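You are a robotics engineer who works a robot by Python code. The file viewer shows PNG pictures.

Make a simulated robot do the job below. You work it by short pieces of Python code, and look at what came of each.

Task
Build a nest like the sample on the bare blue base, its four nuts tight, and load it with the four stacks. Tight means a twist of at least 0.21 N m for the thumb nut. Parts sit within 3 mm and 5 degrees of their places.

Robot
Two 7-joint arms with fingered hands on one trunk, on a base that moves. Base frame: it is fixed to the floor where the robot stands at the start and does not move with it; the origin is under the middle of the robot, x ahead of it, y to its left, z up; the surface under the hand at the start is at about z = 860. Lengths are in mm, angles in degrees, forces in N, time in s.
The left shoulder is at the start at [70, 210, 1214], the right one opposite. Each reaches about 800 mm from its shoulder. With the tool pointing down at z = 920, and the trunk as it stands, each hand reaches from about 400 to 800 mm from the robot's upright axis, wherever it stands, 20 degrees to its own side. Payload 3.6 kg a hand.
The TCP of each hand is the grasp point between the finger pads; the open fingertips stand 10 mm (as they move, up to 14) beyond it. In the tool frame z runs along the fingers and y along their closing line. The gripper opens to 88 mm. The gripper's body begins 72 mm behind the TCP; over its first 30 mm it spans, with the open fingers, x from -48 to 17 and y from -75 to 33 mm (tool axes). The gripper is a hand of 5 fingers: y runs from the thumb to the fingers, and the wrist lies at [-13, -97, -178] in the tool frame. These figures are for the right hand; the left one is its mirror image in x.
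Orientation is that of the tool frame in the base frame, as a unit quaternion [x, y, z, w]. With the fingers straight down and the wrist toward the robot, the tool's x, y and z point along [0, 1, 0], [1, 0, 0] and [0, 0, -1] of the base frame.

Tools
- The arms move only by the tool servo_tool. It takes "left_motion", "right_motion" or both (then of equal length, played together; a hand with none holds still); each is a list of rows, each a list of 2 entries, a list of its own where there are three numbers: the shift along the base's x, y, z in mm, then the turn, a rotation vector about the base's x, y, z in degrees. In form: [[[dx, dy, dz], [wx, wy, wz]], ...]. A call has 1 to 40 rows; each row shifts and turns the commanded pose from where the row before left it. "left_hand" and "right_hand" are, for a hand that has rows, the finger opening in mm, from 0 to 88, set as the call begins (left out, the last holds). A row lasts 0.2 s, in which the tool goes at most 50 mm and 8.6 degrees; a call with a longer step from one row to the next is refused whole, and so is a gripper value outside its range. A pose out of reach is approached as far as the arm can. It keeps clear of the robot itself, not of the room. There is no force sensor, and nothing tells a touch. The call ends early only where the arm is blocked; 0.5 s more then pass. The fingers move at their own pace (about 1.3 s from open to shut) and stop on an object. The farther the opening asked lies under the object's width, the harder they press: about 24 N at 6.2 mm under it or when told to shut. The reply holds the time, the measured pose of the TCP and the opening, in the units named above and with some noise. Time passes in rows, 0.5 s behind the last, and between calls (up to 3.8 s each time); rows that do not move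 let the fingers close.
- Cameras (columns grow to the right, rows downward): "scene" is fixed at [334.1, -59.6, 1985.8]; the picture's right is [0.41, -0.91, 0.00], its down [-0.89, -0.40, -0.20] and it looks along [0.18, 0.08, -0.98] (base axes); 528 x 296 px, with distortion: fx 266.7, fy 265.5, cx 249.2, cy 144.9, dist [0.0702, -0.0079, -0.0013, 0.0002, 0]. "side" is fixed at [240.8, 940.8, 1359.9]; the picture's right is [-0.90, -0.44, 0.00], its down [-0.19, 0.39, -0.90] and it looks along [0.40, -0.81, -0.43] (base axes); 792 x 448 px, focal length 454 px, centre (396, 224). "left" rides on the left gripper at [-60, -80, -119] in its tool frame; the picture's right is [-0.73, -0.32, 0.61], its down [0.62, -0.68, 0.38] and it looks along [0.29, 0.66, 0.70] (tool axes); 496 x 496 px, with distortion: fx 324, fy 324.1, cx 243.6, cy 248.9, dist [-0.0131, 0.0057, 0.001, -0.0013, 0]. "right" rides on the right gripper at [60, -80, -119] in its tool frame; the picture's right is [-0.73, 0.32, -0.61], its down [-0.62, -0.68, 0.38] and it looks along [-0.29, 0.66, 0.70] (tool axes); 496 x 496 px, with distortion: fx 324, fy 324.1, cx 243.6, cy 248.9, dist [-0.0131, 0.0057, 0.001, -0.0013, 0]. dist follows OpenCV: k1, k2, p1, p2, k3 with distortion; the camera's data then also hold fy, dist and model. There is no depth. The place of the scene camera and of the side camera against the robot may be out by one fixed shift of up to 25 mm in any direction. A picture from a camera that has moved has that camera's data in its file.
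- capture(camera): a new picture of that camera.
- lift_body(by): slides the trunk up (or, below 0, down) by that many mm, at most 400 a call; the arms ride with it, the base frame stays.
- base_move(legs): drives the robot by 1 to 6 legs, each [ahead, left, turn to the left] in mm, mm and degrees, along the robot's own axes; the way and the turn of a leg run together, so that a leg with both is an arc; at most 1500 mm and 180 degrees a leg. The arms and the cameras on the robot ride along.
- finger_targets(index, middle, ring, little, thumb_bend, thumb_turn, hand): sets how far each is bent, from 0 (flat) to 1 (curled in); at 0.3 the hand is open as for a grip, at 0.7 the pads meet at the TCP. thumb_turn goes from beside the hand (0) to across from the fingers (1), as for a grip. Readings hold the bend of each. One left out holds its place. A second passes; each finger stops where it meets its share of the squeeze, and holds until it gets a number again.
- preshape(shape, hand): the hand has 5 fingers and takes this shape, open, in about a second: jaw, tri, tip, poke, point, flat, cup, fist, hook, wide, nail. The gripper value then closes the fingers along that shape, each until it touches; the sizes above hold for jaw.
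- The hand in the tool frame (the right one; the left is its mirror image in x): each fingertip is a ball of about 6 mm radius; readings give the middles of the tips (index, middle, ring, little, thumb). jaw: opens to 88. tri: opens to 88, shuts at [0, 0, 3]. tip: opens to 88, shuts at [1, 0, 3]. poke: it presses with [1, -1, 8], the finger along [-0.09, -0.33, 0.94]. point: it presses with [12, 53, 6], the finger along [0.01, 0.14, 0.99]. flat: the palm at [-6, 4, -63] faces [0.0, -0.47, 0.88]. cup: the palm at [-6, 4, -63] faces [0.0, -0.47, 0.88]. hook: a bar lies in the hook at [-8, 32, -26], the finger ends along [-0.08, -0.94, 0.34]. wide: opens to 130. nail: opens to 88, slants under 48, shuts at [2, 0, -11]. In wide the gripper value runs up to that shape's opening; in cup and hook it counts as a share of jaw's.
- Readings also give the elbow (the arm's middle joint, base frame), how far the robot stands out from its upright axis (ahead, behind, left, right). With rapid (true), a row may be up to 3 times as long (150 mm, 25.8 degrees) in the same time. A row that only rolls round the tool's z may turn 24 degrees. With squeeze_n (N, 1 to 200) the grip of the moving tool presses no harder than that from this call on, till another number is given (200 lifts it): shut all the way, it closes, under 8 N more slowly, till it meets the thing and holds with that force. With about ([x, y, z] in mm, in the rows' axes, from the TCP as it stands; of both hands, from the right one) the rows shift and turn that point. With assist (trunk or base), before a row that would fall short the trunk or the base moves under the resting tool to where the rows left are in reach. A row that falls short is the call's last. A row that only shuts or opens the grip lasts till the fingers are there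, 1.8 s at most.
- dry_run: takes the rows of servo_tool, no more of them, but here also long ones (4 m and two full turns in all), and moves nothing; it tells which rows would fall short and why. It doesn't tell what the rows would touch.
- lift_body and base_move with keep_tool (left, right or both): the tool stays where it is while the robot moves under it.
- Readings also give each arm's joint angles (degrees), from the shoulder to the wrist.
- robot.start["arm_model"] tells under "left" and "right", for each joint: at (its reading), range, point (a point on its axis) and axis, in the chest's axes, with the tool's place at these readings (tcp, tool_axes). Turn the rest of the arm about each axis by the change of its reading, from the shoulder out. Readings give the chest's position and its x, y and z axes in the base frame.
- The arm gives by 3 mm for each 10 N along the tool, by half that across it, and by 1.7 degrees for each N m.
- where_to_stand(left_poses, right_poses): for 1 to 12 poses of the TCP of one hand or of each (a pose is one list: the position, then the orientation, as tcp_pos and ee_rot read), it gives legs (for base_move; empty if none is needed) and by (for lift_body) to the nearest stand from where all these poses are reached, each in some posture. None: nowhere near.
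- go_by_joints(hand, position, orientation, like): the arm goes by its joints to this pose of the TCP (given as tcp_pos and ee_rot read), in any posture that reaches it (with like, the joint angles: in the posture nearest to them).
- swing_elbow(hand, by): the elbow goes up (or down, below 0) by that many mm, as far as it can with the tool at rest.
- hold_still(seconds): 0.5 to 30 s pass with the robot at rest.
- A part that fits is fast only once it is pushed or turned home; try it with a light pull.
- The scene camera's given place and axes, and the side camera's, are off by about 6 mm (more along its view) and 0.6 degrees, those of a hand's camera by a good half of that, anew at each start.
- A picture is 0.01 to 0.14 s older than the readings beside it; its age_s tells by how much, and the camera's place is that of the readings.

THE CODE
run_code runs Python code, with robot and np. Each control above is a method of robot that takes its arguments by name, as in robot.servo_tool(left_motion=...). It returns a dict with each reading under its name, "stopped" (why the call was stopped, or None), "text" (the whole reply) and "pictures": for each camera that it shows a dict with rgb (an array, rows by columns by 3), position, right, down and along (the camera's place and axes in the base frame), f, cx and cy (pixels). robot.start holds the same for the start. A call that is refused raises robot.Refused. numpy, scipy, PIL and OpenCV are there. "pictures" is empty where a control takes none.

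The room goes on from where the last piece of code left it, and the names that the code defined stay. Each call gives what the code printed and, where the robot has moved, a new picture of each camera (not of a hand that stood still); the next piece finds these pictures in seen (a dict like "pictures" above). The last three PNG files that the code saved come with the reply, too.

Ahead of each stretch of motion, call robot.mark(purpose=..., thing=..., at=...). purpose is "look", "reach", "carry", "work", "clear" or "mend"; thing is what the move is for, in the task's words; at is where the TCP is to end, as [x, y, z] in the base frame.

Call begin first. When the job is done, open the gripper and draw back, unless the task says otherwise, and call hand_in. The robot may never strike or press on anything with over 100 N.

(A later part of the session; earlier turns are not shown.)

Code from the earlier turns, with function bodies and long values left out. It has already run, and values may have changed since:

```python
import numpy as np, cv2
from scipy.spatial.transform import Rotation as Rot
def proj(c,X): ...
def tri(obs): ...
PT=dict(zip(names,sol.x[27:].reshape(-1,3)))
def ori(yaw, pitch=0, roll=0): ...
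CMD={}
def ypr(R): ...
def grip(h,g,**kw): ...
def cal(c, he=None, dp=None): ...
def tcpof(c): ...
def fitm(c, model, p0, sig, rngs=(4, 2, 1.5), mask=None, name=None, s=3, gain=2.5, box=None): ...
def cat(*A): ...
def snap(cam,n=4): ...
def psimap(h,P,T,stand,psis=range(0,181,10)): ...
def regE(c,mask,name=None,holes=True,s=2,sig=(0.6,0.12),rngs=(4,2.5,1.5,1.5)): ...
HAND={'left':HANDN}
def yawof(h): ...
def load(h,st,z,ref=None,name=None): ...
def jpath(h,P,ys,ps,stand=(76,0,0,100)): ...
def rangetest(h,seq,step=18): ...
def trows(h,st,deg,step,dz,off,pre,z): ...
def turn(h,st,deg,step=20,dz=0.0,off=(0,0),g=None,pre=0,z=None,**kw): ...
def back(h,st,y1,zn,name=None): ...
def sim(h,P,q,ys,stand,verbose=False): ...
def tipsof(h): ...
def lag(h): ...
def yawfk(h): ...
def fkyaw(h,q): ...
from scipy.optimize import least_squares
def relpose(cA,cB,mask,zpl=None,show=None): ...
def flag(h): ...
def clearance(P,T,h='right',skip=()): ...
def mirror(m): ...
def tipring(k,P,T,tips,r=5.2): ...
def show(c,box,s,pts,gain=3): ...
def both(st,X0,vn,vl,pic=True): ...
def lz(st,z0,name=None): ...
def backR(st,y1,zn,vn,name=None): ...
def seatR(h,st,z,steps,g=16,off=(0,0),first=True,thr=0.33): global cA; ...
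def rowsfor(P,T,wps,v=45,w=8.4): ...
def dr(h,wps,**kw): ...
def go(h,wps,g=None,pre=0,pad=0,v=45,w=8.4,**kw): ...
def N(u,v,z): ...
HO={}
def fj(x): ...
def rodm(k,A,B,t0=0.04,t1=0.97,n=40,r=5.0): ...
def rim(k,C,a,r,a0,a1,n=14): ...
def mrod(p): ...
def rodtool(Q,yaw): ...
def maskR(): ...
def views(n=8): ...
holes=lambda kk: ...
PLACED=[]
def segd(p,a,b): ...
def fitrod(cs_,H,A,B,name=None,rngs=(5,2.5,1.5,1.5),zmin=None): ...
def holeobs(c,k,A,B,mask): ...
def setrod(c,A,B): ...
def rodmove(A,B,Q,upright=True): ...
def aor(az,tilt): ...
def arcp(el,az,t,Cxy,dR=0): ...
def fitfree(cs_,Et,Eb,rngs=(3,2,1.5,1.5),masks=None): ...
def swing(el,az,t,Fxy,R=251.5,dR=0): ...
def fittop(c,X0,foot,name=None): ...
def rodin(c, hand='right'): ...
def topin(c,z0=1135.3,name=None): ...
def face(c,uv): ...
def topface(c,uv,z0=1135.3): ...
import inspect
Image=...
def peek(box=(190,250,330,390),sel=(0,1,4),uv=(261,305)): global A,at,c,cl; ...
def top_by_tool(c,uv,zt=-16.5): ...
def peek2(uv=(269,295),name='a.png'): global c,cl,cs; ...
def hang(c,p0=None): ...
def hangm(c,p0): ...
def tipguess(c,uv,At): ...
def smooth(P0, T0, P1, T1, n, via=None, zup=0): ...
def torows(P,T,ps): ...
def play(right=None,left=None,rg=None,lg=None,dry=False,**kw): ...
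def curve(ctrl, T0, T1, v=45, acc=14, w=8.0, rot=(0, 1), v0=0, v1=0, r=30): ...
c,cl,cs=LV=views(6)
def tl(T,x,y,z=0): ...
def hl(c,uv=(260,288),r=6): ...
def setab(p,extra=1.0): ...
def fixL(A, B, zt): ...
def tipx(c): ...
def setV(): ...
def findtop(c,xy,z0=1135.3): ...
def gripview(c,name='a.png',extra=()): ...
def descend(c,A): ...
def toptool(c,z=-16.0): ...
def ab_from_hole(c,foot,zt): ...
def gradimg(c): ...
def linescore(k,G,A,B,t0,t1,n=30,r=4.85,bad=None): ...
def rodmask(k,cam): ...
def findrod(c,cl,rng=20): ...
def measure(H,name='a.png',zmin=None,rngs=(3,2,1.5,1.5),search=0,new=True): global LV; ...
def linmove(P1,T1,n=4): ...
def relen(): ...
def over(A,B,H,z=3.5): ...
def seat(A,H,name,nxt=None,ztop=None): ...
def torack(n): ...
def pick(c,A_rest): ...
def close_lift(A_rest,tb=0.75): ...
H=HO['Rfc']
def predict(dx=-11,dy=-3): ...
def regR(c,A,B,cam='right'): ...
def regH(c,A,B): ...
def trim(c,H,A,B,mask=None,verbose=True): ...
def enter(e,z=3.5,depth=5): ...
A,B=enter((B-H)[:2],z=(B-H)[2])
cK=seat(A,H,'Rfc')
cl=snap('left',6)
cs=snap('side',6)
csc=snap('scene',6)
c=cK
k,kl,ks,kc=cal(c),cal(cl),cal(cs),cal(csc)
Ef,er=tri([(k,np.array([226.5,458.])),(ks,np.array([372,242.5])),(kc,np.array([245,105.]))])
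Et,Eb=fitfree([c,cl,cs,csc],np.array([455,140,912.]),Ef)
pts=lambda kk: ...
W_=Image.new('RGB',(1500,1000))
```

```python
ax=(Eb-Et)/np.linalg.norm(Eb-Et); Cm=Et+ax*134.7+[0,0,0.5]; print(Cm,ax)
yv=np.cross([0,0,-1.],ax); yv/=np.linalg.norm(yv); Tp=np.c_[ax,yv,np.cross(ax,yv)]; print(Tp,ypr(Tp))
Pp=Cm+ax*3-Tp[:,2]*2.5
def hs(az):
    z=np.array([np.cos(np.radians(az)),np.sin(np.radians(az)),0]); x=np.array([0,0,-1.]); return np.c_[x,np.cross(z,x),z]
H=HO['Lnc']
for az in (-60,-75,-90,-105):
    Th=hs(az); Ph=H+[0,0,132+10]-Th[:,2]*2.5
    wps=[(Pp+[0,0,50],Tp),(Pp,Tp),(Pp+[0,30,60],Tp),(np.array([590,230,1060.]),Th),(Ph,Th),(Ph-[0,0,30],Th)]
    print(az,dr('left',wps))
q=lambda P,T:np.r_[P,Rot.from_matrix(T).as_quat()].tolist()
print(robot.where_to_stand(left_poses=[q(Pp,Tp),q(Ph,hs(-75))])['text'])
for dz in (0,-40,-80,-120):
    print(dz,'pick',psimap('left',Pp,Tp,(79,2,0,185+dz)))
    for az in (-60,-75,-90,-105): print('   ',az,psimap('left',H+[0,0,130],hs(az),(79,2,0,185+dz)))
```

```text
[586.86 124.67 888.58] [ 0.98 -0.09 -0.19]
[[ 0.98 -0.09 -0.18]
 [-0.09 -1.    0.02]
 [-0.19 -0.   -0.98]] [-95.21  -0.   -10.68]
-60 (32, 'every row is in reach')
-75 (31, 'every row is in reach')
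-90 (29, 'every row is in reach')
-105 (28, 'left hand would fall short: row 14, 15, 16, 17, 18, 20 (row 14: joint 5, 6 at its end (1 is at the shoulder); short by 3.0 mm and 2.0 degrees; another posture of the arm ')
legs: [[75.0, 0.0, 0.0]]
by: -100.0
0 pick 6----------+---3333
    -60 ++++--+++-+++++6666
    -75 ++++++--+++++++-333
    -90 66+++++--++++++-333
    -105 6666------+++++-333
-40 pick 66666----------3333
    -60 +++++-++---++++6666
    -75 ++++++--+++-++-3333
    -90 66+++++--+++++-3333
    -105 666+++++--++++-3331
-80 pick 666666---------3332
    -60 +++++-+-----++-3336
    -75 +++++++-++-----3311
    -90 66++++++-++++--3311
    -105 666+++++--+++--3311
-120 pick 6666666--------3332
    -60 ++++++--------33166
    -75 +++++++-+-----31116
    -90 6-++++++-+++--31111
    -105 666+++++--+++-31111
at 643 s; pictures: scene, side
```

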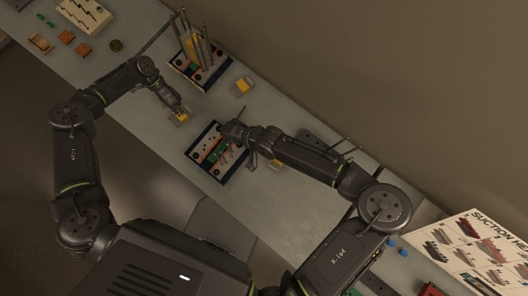

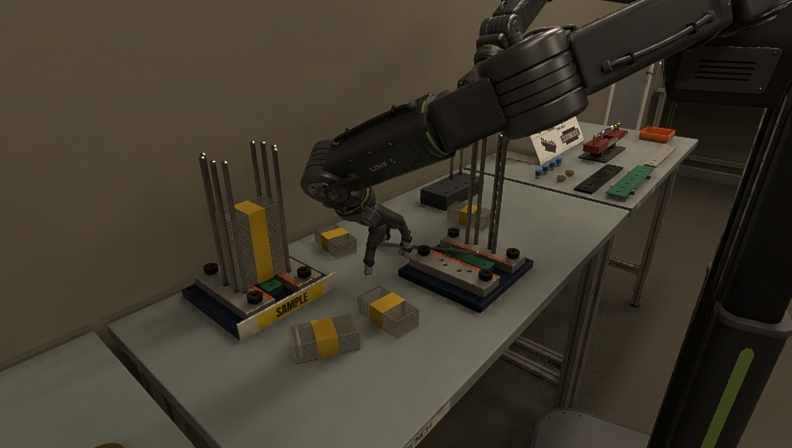

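```python
Tp=ori(-95.2,0,-8.5); Pp=Cm+ax*3-Tp[:,2]*2.5
robot.mark(purpose='mend',thing='dropped rod',at=Pp.round(0).tolist())
Ph=Pp-Tp[:,2]*32
L_=curve([CMD['left'][0],Ph+[0,45,45],Ph],CMD['left'][1],Tp,v=40,acc=14,r=45)
R_=curve([CMD['right'][0],np.array([521,14,1170.])],CMD['right'][1],CMD['right'][1],v=20,acc=8)
rd=play(R_,L_,lg=24)
print(rd['chest position'],rd['left_joint angles'],tipsof('left'))
cl=snap('left',6); c=snap('right',6); cs=snap('side',4)
kl=cal(cl); P,T=tcpof(cl)
pts=[proj(kl,Et+(Eb-Et)*t) for t in np.linspace(0,1,21)]+list(tipring(kl,P,T,np.array(tipsof('left'))))
show(cl,(0,0,496,496),2,pts,gain=2).save('a.png')
```

```text
t=645.5 right pos [ 520.1   15.1 1170.7] ypr [85.14 10.99  0.93] gap 15.2 err [-0.9  1.1  0.7] rot [-0.01  0.29 -0.09]
t=645.5 left pos [596.8 125.8 920.5] ypr [-95.19   0.16  -8.49] gap 24.0 err [ 1.9  1.9 -1.6] rot [-0.15  0.01  0.04]
[79.3, -0.3, 1394.3] [59.0, 22.2, -90.0, 43.9, 120.6, -62.5, -88.7] [[-7.0, 18.1, 2.8], [7.7, 17.7, 2.3], [0.1, -17.9, 1.9]]
at 646 s; pictures: scene, right, left, side, a.png
```

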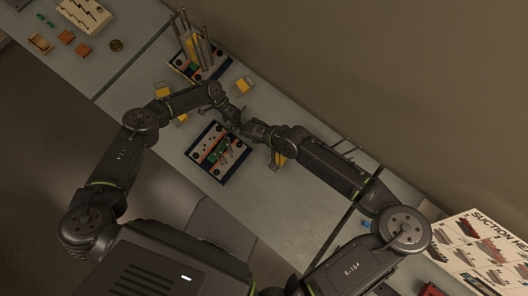

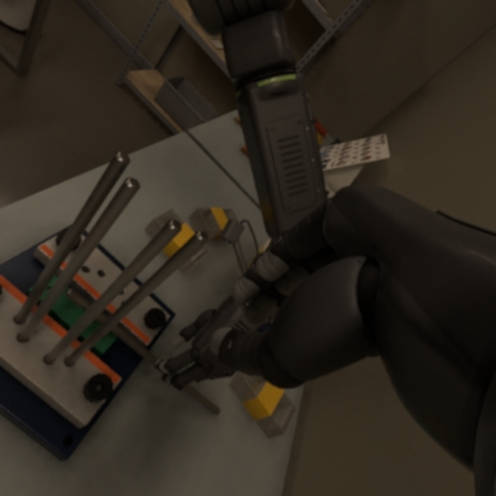

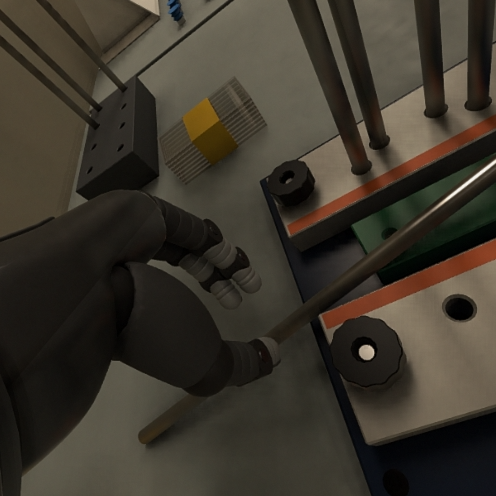

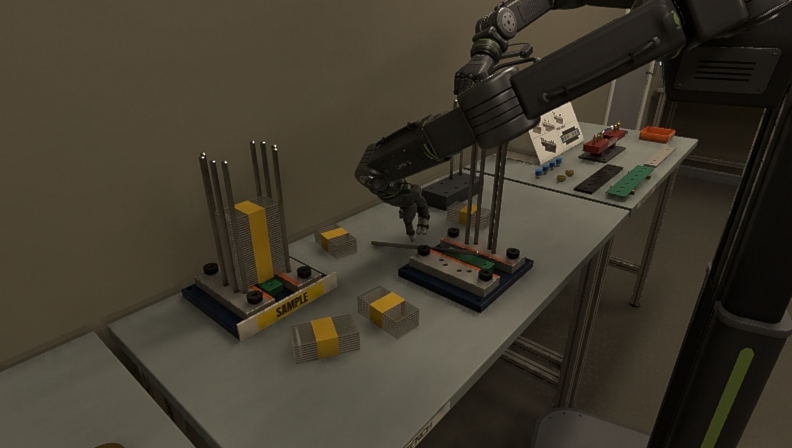

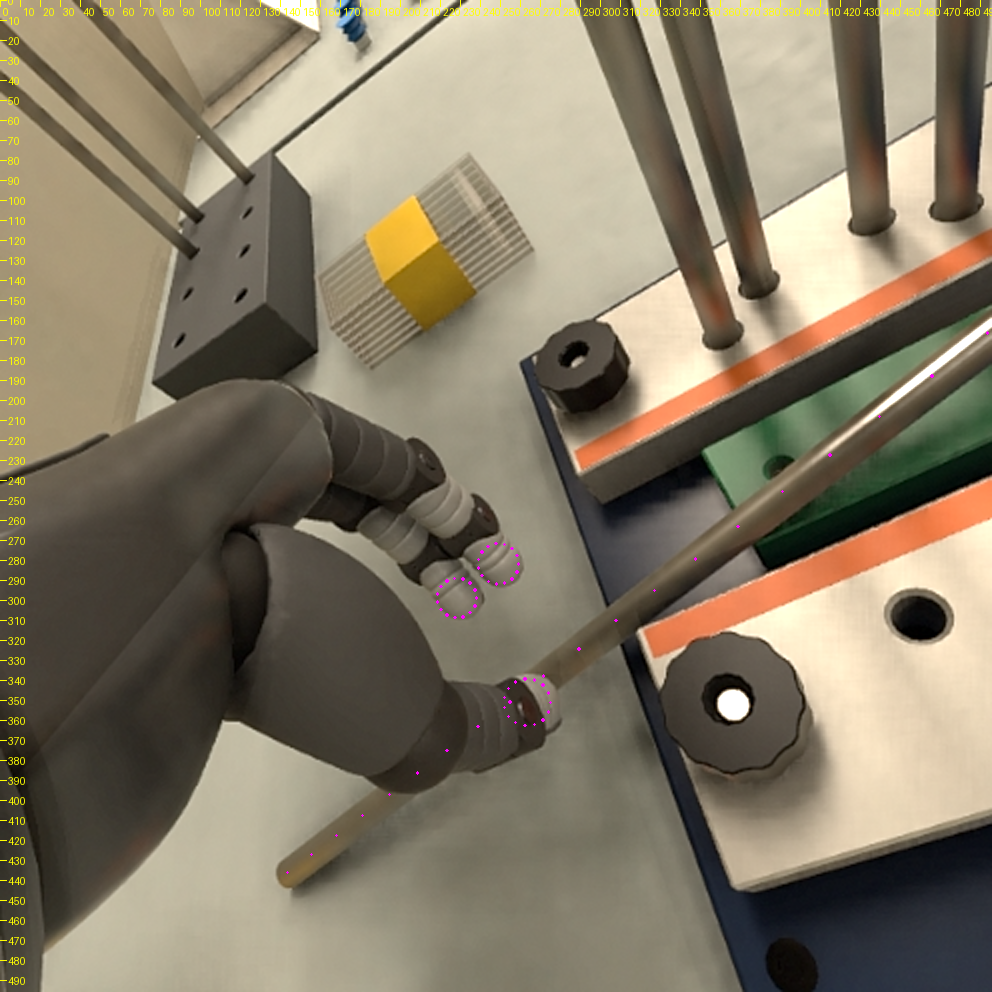

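```python
regE(cl,HAND['left'],sig=(1.5,0.15),name='b.png')
regR(cl,Et,Eb,cam='left')
kl=cal(cl); P,T=tcpof(cl)
Et2,Eb2=fitfree([cl,cK,cs,csc],Et,Eb)
ax=(Eb2-Et2)/np.linalg.norm(Eb2-Et2)
# far end from its rim in this picture
so=least_squares(lambda t:proj(kl,Et2+ax*t[0])-[143.5,437.5],[266.]); Ef=Et2+ax*so.x[0]; print('len to far end',so.x,Ef)
Cm=(Et2+Ef)/2; print(Cm,'in tool',T.T@(Cm-P),T.T@ax,P-CMD['left'][0])
pts=[proj(kl,Et2+(Eb2-Et2)*t) for t in np.linspace(0,1,21)]
show(cl,(120,130,496,460),3,pts,gain=2).save('a.png')
```

```text
regE dp [-0.48 -0.24 -0.35 -0.24  0.05  0.18] n 160 med 0.42
   regR [ 0.82 -0.8   0.8  -0.25  0.07 -0.14] holes 1 [[-0.1, -0.0]] rod pts 67 0.48
  ends [455.02 136.73 912.91] [715.71 112.31 864.52] L 266.3 az 174.6 el 10.5 [89, 129, 140, 131] 0.31
len to far end [267.16] [716.58 112.23 864.36]
[585.8  124.48 888.64] in tool [-4.92  0.93 33.86] [ 1.   -0.    0.04] [ 0.82  0.82 -0.74]
at 646 s; pictures: b.png, a.png
```

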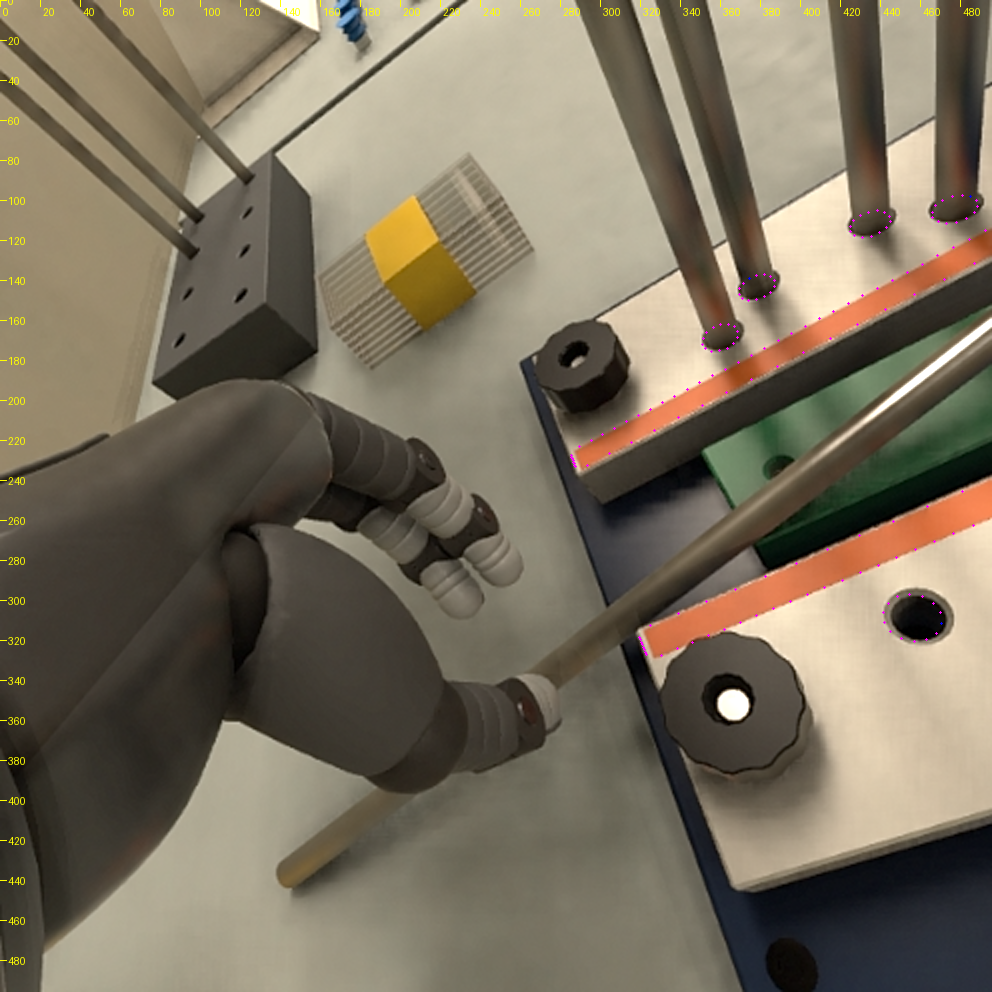

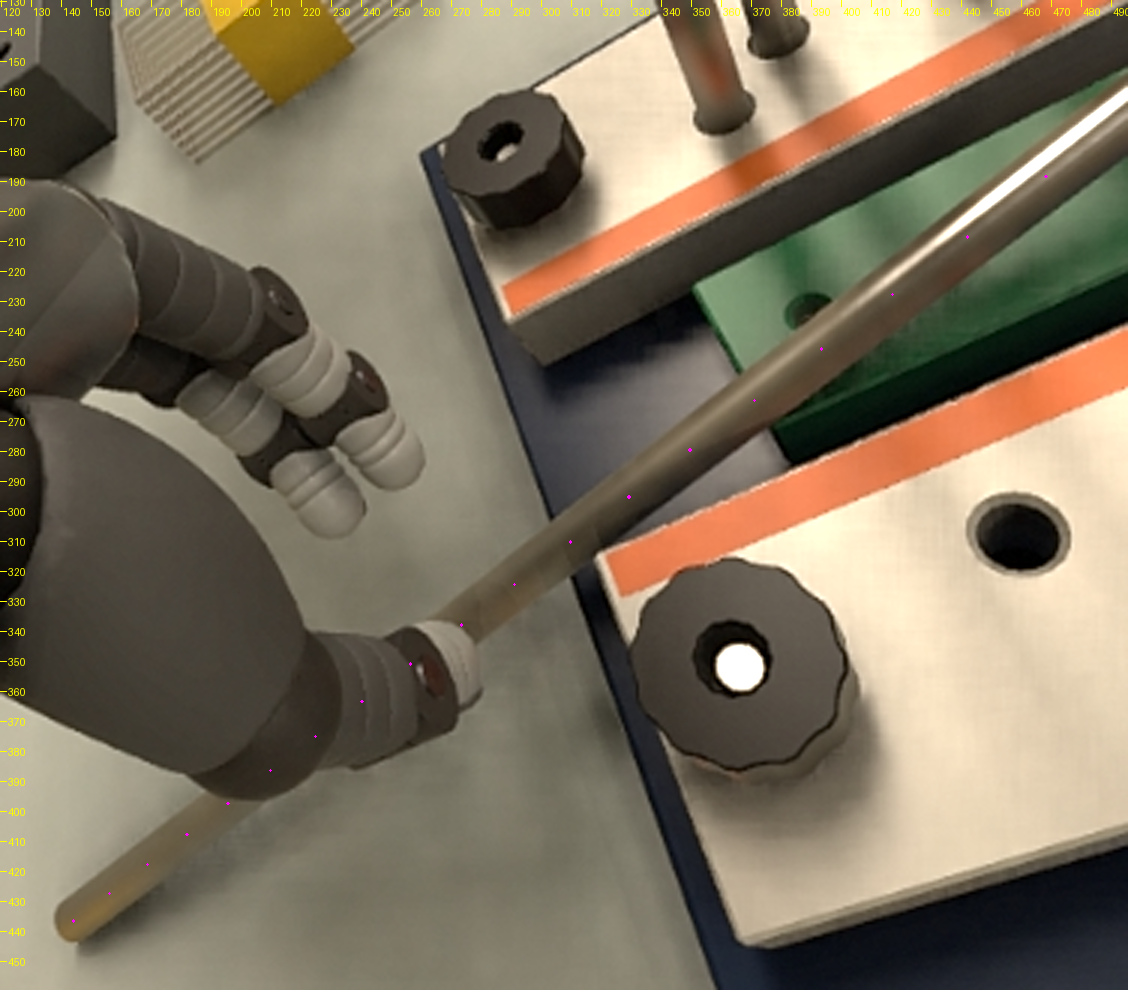

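```python
Et,Eb=Et2,Ef
P0,T0=CMD['left']; d=T@(T.T@(Cm-P)-[-1,0,2.3])
rd=play(left=[(P0+d*f,T0) for f in (0.25,0.6,0.9,1.0)])
print(rd['chest position'],rd['left_joint angles'],tipsof('left'))
cl=snap('left',6); c=snap('right',6); cs=snap('side',6)
regE(cl,HAND['left'],sig=(1.5,0.15)); regR(cl,Et,Eb,cam='left')
kl=cal(cl); P,T=tcpof(cl); print('in tool',T.T@(Cm-P),P-CMD['left'][0])
regE(c,HAND['right'],sig=(1.5,0.2),rngs=(3,2,1.5,1.5)); regR(c,Et,Eb); k=cal(c); ks=cal(cs)
tp=np.array(tipsof('left'))
W_=Image.new('RGB',(1500,700))
pts=lambda kk:[proj(kk,Et+(Eb-Et)*t) for t in np.linspace(0.3,0.7,17)]+list(tipring(kk,P,T,tp))
W_.paste(show(cl,(195,255,315,385),5,pts(kl),gain=2.5),(0,0))
u=proj(k,Cm).astype(int); W_.paste(show(c,(u[0]-25,u[1]-35,u[0]+25,u[1]+35),9,pts(k),gain=3.5),(600,0))
u=proj(ks,Cm).astype(int); W_.paste(show(cs,(u[0]-16,u[1]-24,u[0]+16,u[1]+24),14,pts(ks),gain=2.5),(1050,0)); W_.save('a.png')
```

```text
t=646.7 left pos [587.2 125.3 891.8] ypr [-95.19   0.16  -8.61] gap 24.0 err [0.9 1.7 0.3] rot [-0.15  0.12  0.04]
[79.1, -0.4, 1394.3] [55.5, 18.9, -88.4, 37.0, 120.5, -62.4, -93.5] [[-7.0, 18.1, 2.8], [7.7, 17.7, 2.3], [0.1, -17.9, 1.9]]
  regE dp [-0.95 -0.35 -0.11 -0.06  0.11 -0.03] n 159 med 0.3
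   regR [-0.62 -0.59  0.99 -0.08  0.11 -0.24] holes 1 [[-0.1, -0.0]] rod pts 47 0.6
in tool [-0.59  0.53  3.48] [0.65 1.36 0.48]
  regE dp [-1.85 -1.91 -2.17  0.22 -0.07 -0.15] n 242 med 0.58
   regR [-0.64 -1.65 -0.96  0.02  0.1  -0.11] holes 1 [[0.1, 0.2]] rod pts 214 0.52
at 647 s; pictures: scene, left, side, a.png
```

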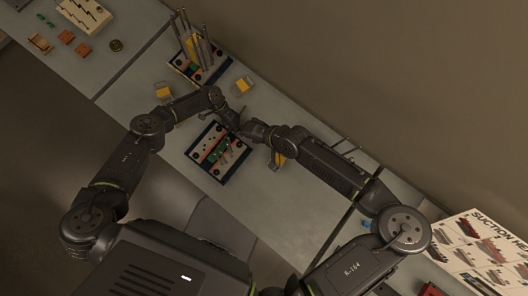

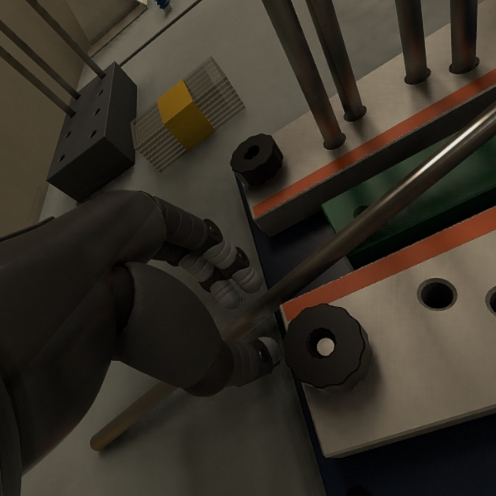

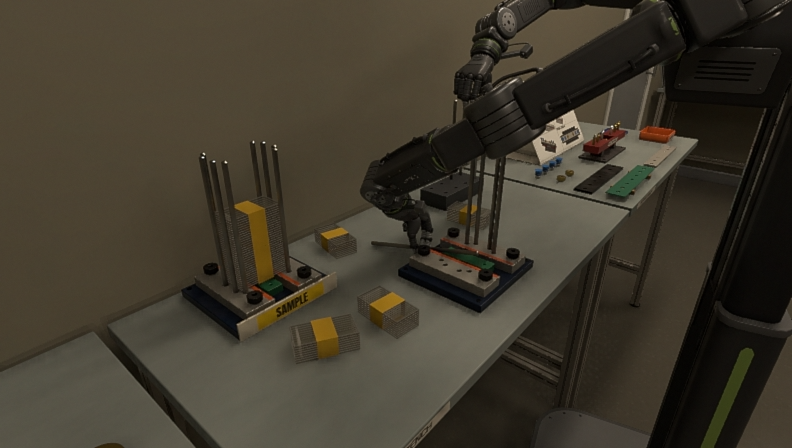

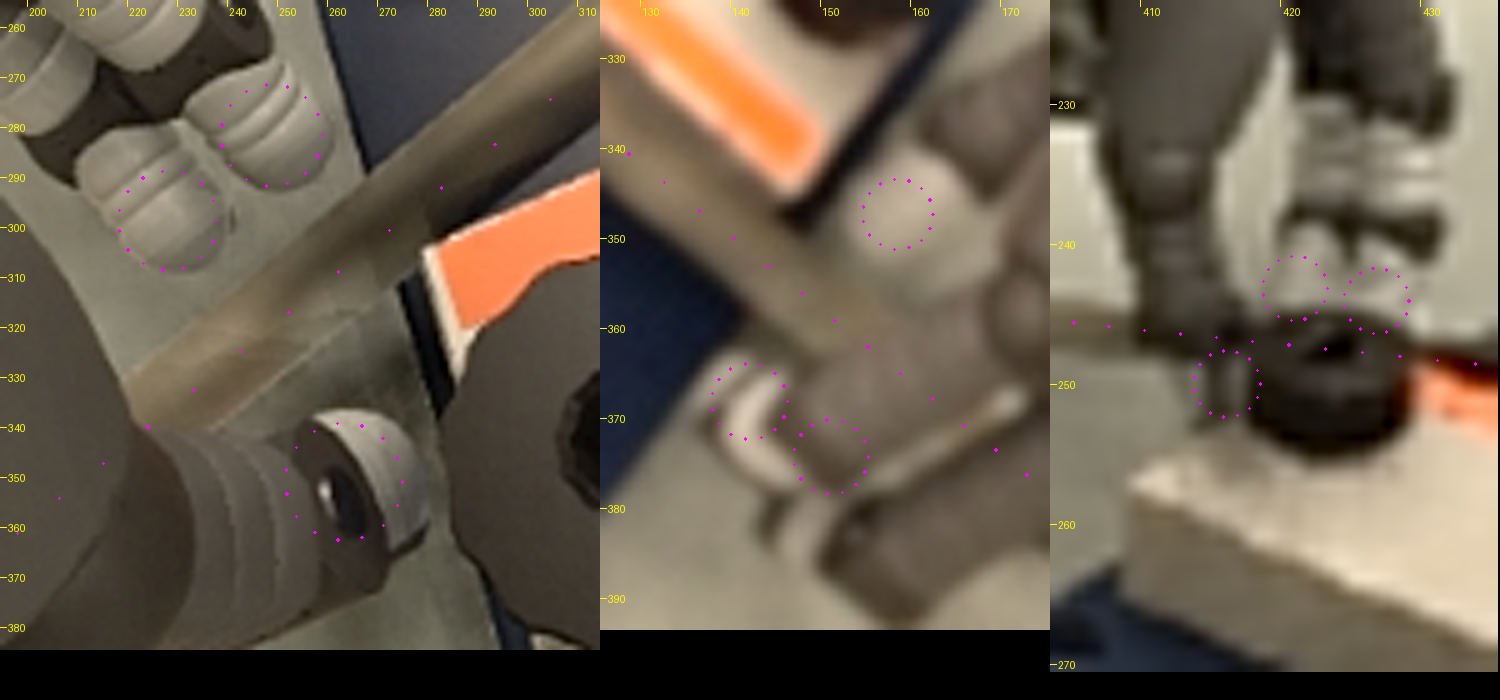

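```python
P0,T0=CMD['left']
rd=play(left=[(P0+T0[:,2]*0.7,T0)])
rd=grip('left',2,squeeze_n=12)
def leftrod(cl,p0):
    # line of the rod in the left tool frame: y,z at x=0 and slopes
    P,T=tcpof(cl); k=cal(cl)
    def mrod(p):
        a=np.array([1,p[2]/100,p[3]/100]); a/=np.linalg.norm(a); C=np.array([p[4],p[0],p[1]])
        A,B=P+T@(C-a*134.7),P+T@(C+a*134.7)
        return cat(rodm(k,A,B,0.2,0.43,20,4.9),rodm(k,A,B,0.76,0.98,20,4.9),rim(k,B-T@a*0.5,T@a,4.6,130,230,10))
    r=fitm(k,mrod,p0,[.2,2,.3,2,3],rngs=(4,3,2,1.5)); return r[0].round(2),r[2]
cl=snap('left',4); p1,s1=leftrod(cl,[0,2.8,0,3.5,-0.6]); print(p1,s1)
show(cl,(80,100,496,470),2,[],gain=2.3).save('b.png')
P0,T0=CMD['left']
rd=play(left=[(P0+[0,0,z],T0) for z in (3,8,12)]); print(tipsof('left'),rd['left_finger_gap'])
cl=snap('left',4); p2,s2=leftrod(cl,p1); print(p2,s2)
show(cl,(80,100,496,470),2,[],gain=2.3).save('a.png')
```

```text
t=647.4 left pos [588.2 126.1 890.4] ypr [-95.19   0.16  -8.49] gap 24.0 err [ 2.   2.5 -0.4] rot [-0.15  0.01  0.04]
t=649.0 left pos [587.8 127.2 890.3] ypr [-95.19   0.16  -8.49] gap 6.4 err [ 1.6  3.6 -0.5] rot [-0.15  0.01  0.04]
 tips [[-7.6, 6.7, 2.8], [6.3, 7.2, 2.7], [20.6, -6.3, -50.4], [29.9, -7.0, -54.5], [-0.4, -9.2, 2.4]]
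[ 0.84  2.52  0.82  2.53 -0.74] (90, 0.28)
t=650.1 left pos [587.9 126.2 903.1] ypr [-95.19   0.16  -8.49] gap 5.7 err [1.7 2.6 0.3] rot [-0.15  0.01  0.04]
[[-7.6, 6.7, 2.8], [6.3, 7.2, 2.7], [-0.4, -9.2, 2.4]] 5.7
[1.34 3.48 0.62 4.84 7.49] (90, 0.16)
at 650 s; pictures: scene, left, side, b.png, a.png
```

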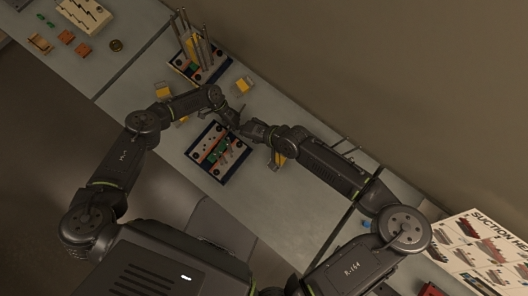

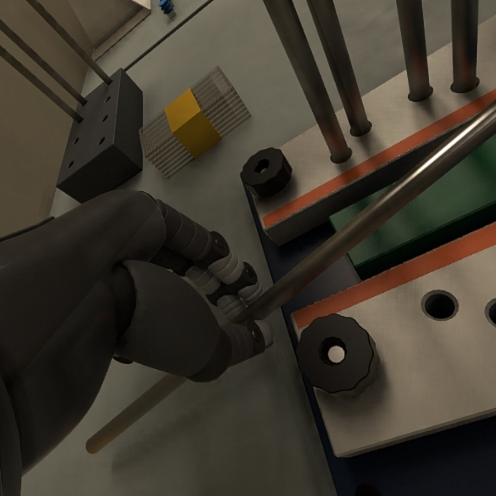

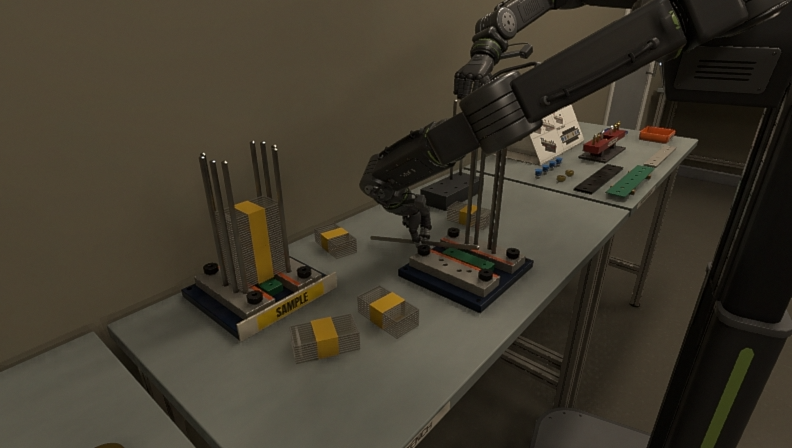

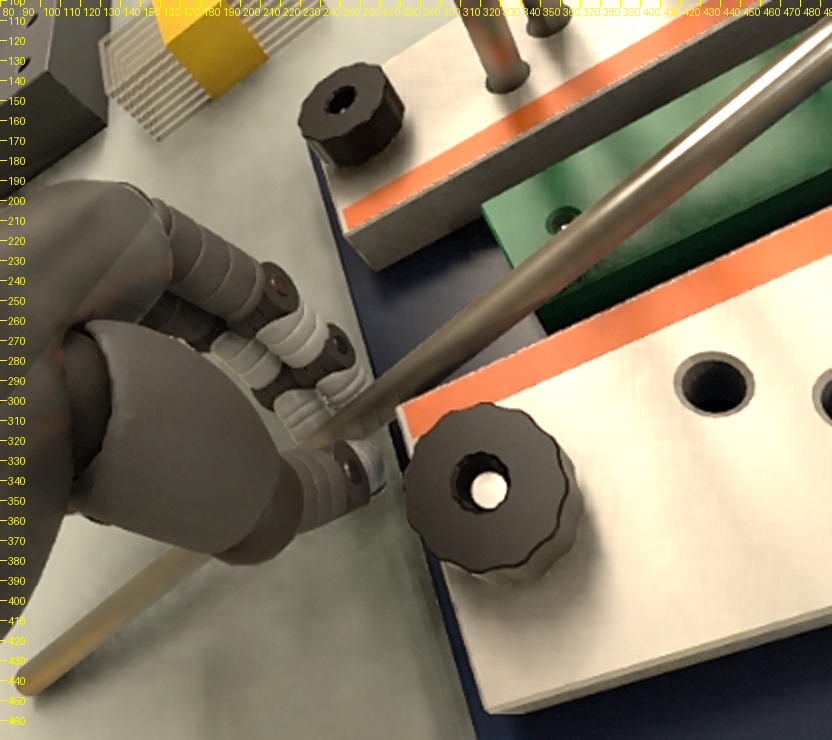

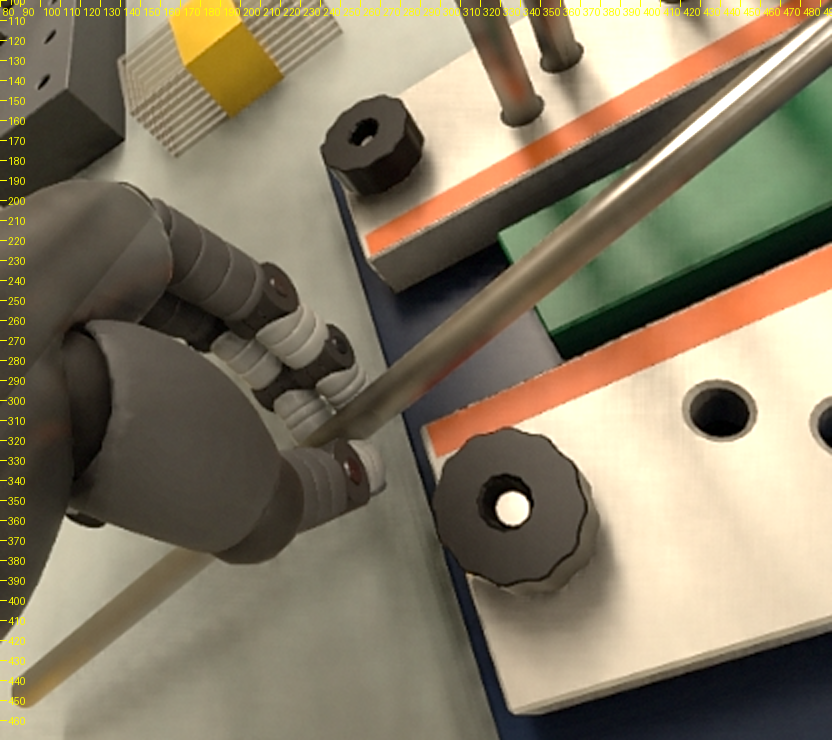

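```python
def nestuv(X):
    d=np.atleast_2d(X)[:,:2]-[476.3,130.6]; a=np.radians(-14.3); return np.c_[d@[np.cos(a),np.sin(a)],d@[-np.sin(a),np.cos(a)]]
def floorz(X):
    uv=nestuv(X); z=np.full(len(uv),860.); z[(abs(uv[:,0])<105)&(abs(uv[:,1])<125)]=878; z[(abs(uv[:,0])<97)&(abs(uv[:,1])<90)]=898
    for n in ('sFL','sFR','sNL','sNR'): z[np.linalg.norm(np.atleast_2d(X)[:,:2]-PT[n][:2],axis=1)<21]=915
    for s in ((556,347),(610,462),(784,165),(550,-112)): z[np.linalg.norm(np.atleast_2d(X)[:,:2]-s,axis=1)<65]=897
    return z
def rodclear(ps,a,b):
    out=[]
    for P,T in ps:
        X=P+(a+(b-a)*np.linspace(0,1,28)[:,None])@T.T
        dr_=min(np.hypot(np.linalg.norm(X[:,:2]-HO[n][:2],axis=1),np.maximum(0,X[:,2]-1147)).min() for n in PLACED)-10
        out.append((int(dr_),int((X[:,2]-5-floorz(X)).min())))
    return out
la=np.array([-134.7,-0.5,-1.5]); lb=np.array([134.7,1.5,7.5])
H=HO['Lnc']
def leftpose(Q,az,a,b):
    T0=hs(az); w=T0@((b-a)/np.linalg.norm(b-a)); cr=np.cross(w,[0,0,-1.]); Tn=Rot.from_rotvec(cr).as_matrix()@T0
    return Q-Tn@b,Tn
P0,T0=CMD['left']
for az in (-65,-75,-85):
    P1,T1=leftpose(H+[6,8,22],az,la,lb)
    L_=curve([P0,P0+[0,15,50],np.array([585,205,1030.]),np.array([510,215,1062.]),P1],T0,T1,v=22,acc=4,w=7.0,rot=(0.1,0.8),r=35)
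    print(az,len(L_),play(left=L_,dry=True)[:170]); print(rodclear(L_,la,lb))
print([(P+T@la).round(0).tolist() for P,T in L_][::2])
print([(P+T@np.array([13,-97,-178.])).round(0).tolist() for P,T in L_][::3])
```

```text
-65 33 every row is in reach
left fingertips at the last pose, as now bent (base frame): [[468.0, 198.0, 1061.0], [468.0, 198.0, 1047.0], [433.0, 247.0, 1035.0], [430.0, 250.0, 
[(39, 0), (39, 3), (41, 8), (42, 14), (45, 22), (42, 32), (38, 42), (35, 44), (35, 46), (37, 46), (41, 47), (44, 47), (44, 47), (47, 47), (51, 47), (58, 48), (65, 49), (72, 50), (80, 51), (88, 51), (96, 51), (105, 34), (113, 36), (119, 37), (123, 19), (121, 20), (118, 20), (111, 19), (105, 18), (100, 18), (97, 17), (95, 16), (95, 16)]
-75 32 every row is in reach
left fingertips at the last pose, as now bent (base frame): [[469.0, 197.0, 1061.0], [468.0, 197.0, 1047.0], [442.0, 251.0, 1035.0], [440.0, 255.0, 
[(39, 0), (39, 3), (41, 8), (43, 15), (45, 23), (42, 34), (39, 41), (37, 43), (38, 44), (40, 45), (45, 45), (49, 45), (50, 45), (53, 45), (59, 46), (66, 47), (73, 48), (80, 49), (88, 50), (96, 51), (104, 33), (112, 35), (118, 37), (123, 18), (121, 20), (118, 20), (111, 20), (105, 19), (101, 18), (97, 17), (95, 16), (95, 16)]
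-85 30 every row is in reach
left fingertips at the last pose, as now bent (base frame): [[469.0, 196.0, 1061.0], [469.0, 196.0, 1047.0], [452.0, 254.0, 1035.0], [451.0, 258.0, 
[(39, 0), (40, 4), (41, 9), (43, 16), (46, 25), (42, 36), (39, 41), (39, 42), (41, 43), (45, 43), (52, 43), (54, 43), (57, 43), (63, 44), (70, 45), (78, 47), (85, 48), (93, 49), (101, 32), (109, 34), (116, 35), (121, 37), (122, 19), (119, 20), (113, 20), (106, 19), (101, 18), (98, 17), (95, 16), (95, 16)]
[[454.0, 137.0, 926.0], [454.0, 139.0, 934.0], [454.0, 144.0, 950.0], [457.0, 136.0, 987.0], [465.0, 133.0, 1023.0], [477.0, 136.0, 1058.0], [492.0, 144.0, 1092.0], [508.0, 156.0, 1125.0], [515.0, 170.0, 1153.0], [517.0, 182.0, 1173.0], [517.0, 197.0, 1186.0], [509.0, 208.0, 1192.0], [487.0, 203.0, 1193.0], [471.0, 197.0, 1191.0], [463.0, 194.0, 1190.0]]
[[634.0, 217.0, 1078.0], [634.0, 222.0, 1094.0], [637.0, 262.0, 1104.0], [628.0, 318.0, 1096.0], [604.0, 367.0, 1083.0], [559.0, 398.0, 1071.0], [490.0, 403.0, 1059.0], [413.0, 385.0, 1051.0], [374.0, 375.0, 1052.0], [353.0, 367.0, 1049.0]]
at 650 s; pictures: scene, side
```

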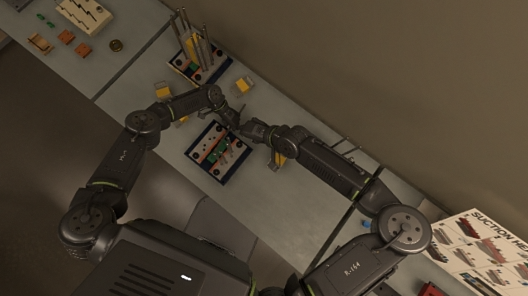

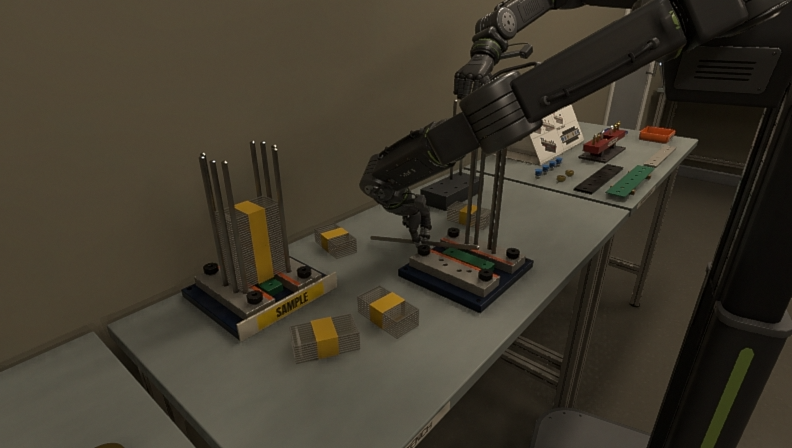

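```python
robot.mark(purpose='carry',thing='rod',at=P1.round(0).tolist())
rd=play(left=L_); print(tipsof('left'),rd['left_finger_gap'],rd['left_joint angles'])
cl=snap('left',6); c=snap('right',6); cs=snap('side',6)
kl=cal(cl); k=cal(c); ks=cal(cs); P,T=tcpof(cl)
pts=lambda kk:[proj(kk,P+T@(la+(lb-la)*t)) for t in np.linspace(0,1,11)]+[proj(kk,H)]
W_=Image.new('RGB',(1500,800))
W_.paste(show(cl,(20,330,220,496),3,pts(kl),gain=2.5),(0,0))
W_.paste(show(c,(20,130,200,330),3,pts(k),gain=3.2),(600,0))
W_.paste(show(cs,(440,130,520,290),4,pts(ks),gain=2.5),(1150,0)); W_.save('a.png')
```

```text
t=656.9 left pos [ 461.4  197.2 1053.6] ypr [ 22.8  -17.65 -87.68] gap 0.6 err [ 0.6  0.9 -1.1] rot [0.27 0.3  0.16]
[[-6.9, 6.7, 3.6], [8.4, 6.9, 3.0], [-0.1, -7.7, 2.4]] 0.6 [-23.1, 35.9, -2.5, 99.9, 138.8, -41.5, -23.3]
at 657 s; pictures: scene, left, side, a.png
```

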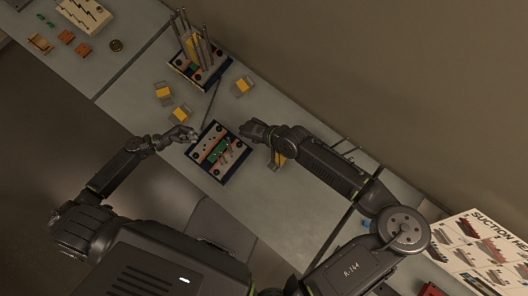

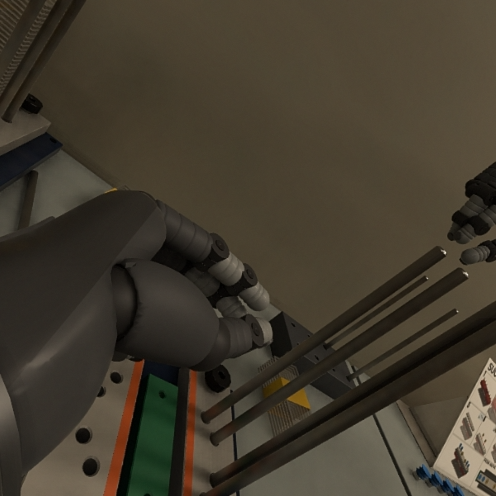

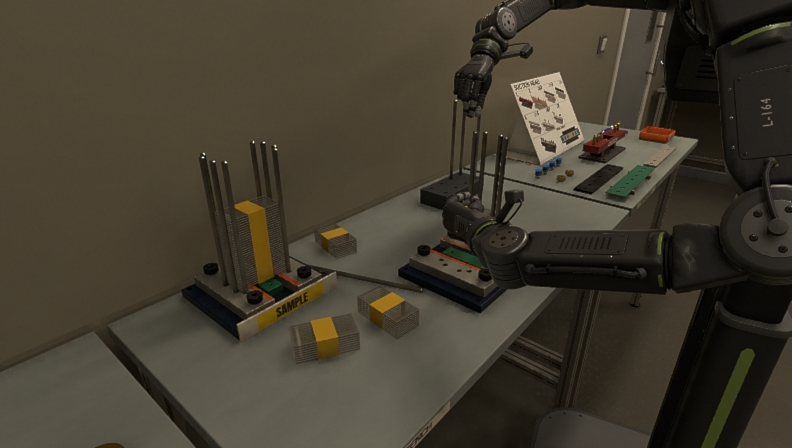

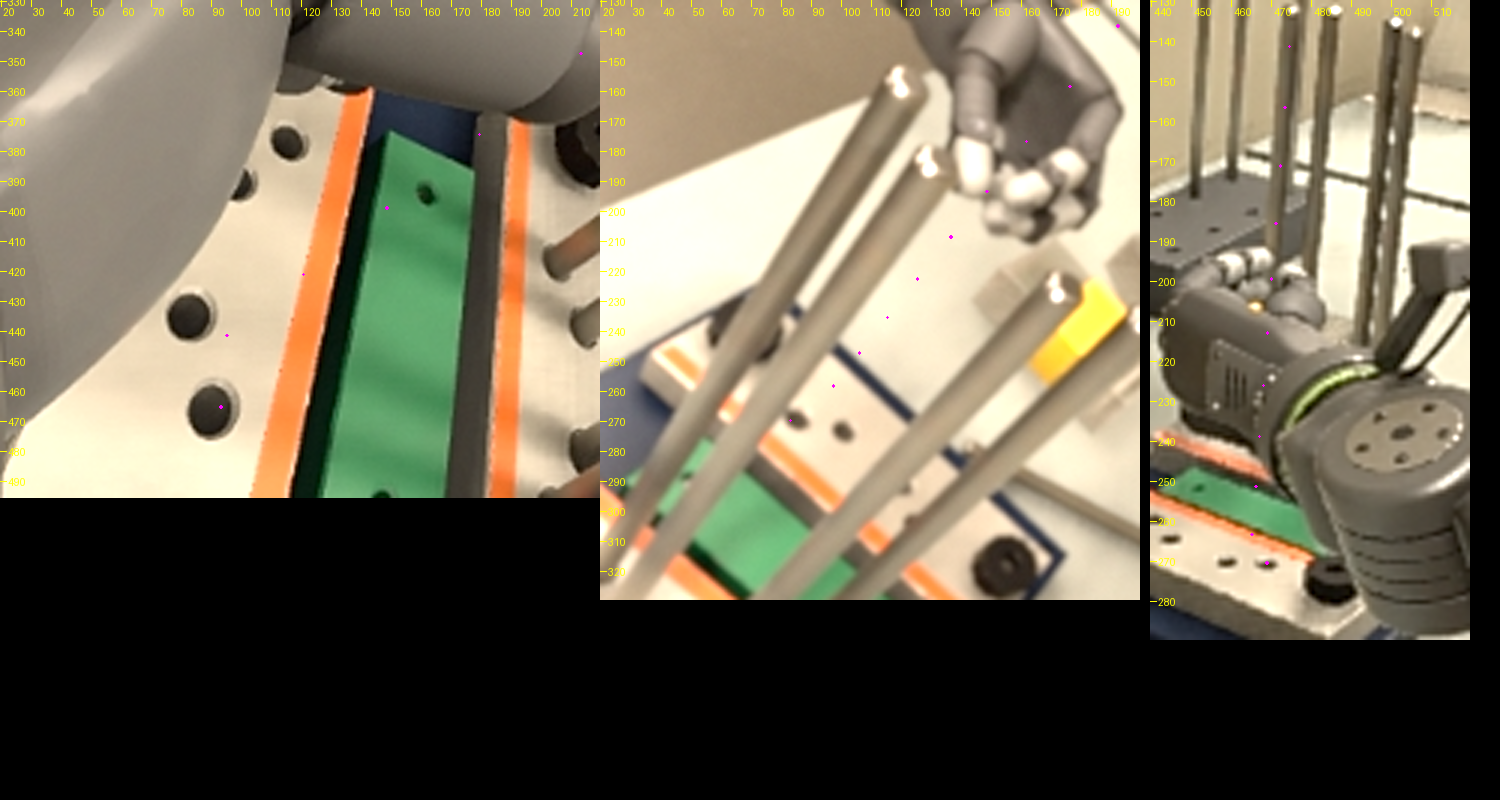

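```python
csc2=snap('scene',8); cs2=snap('side',8)
W_=Image.new('RGB',(1500,1000))
W_.paste(show(cs2,(270,215,440,320),5,[],gain=2.3),(0,0))
W_.paste(show(csc2,(150,40,270,150),5,[],gain=2.3),(880,0))
W_.paste(show(cl,(0,80,140,240),3,[],gain=2.5),(0,520))
W_.paste(show(c,(120,220,300,380),3,[],gain=3.2),(450,520))
W_.save('a.png')
d=np.abs(np.asarray(csc2['rgb'],float)-np.asarray(csc['rgb'],float)).sum(2); Image.fromarray(np.clip(d*3,0,255).astype(np.uint8)).crop((130,0,330,200)).resize((1000,1000)).save('b.png')
```

```text
at 657 s; pictures: a.png, b.png
```

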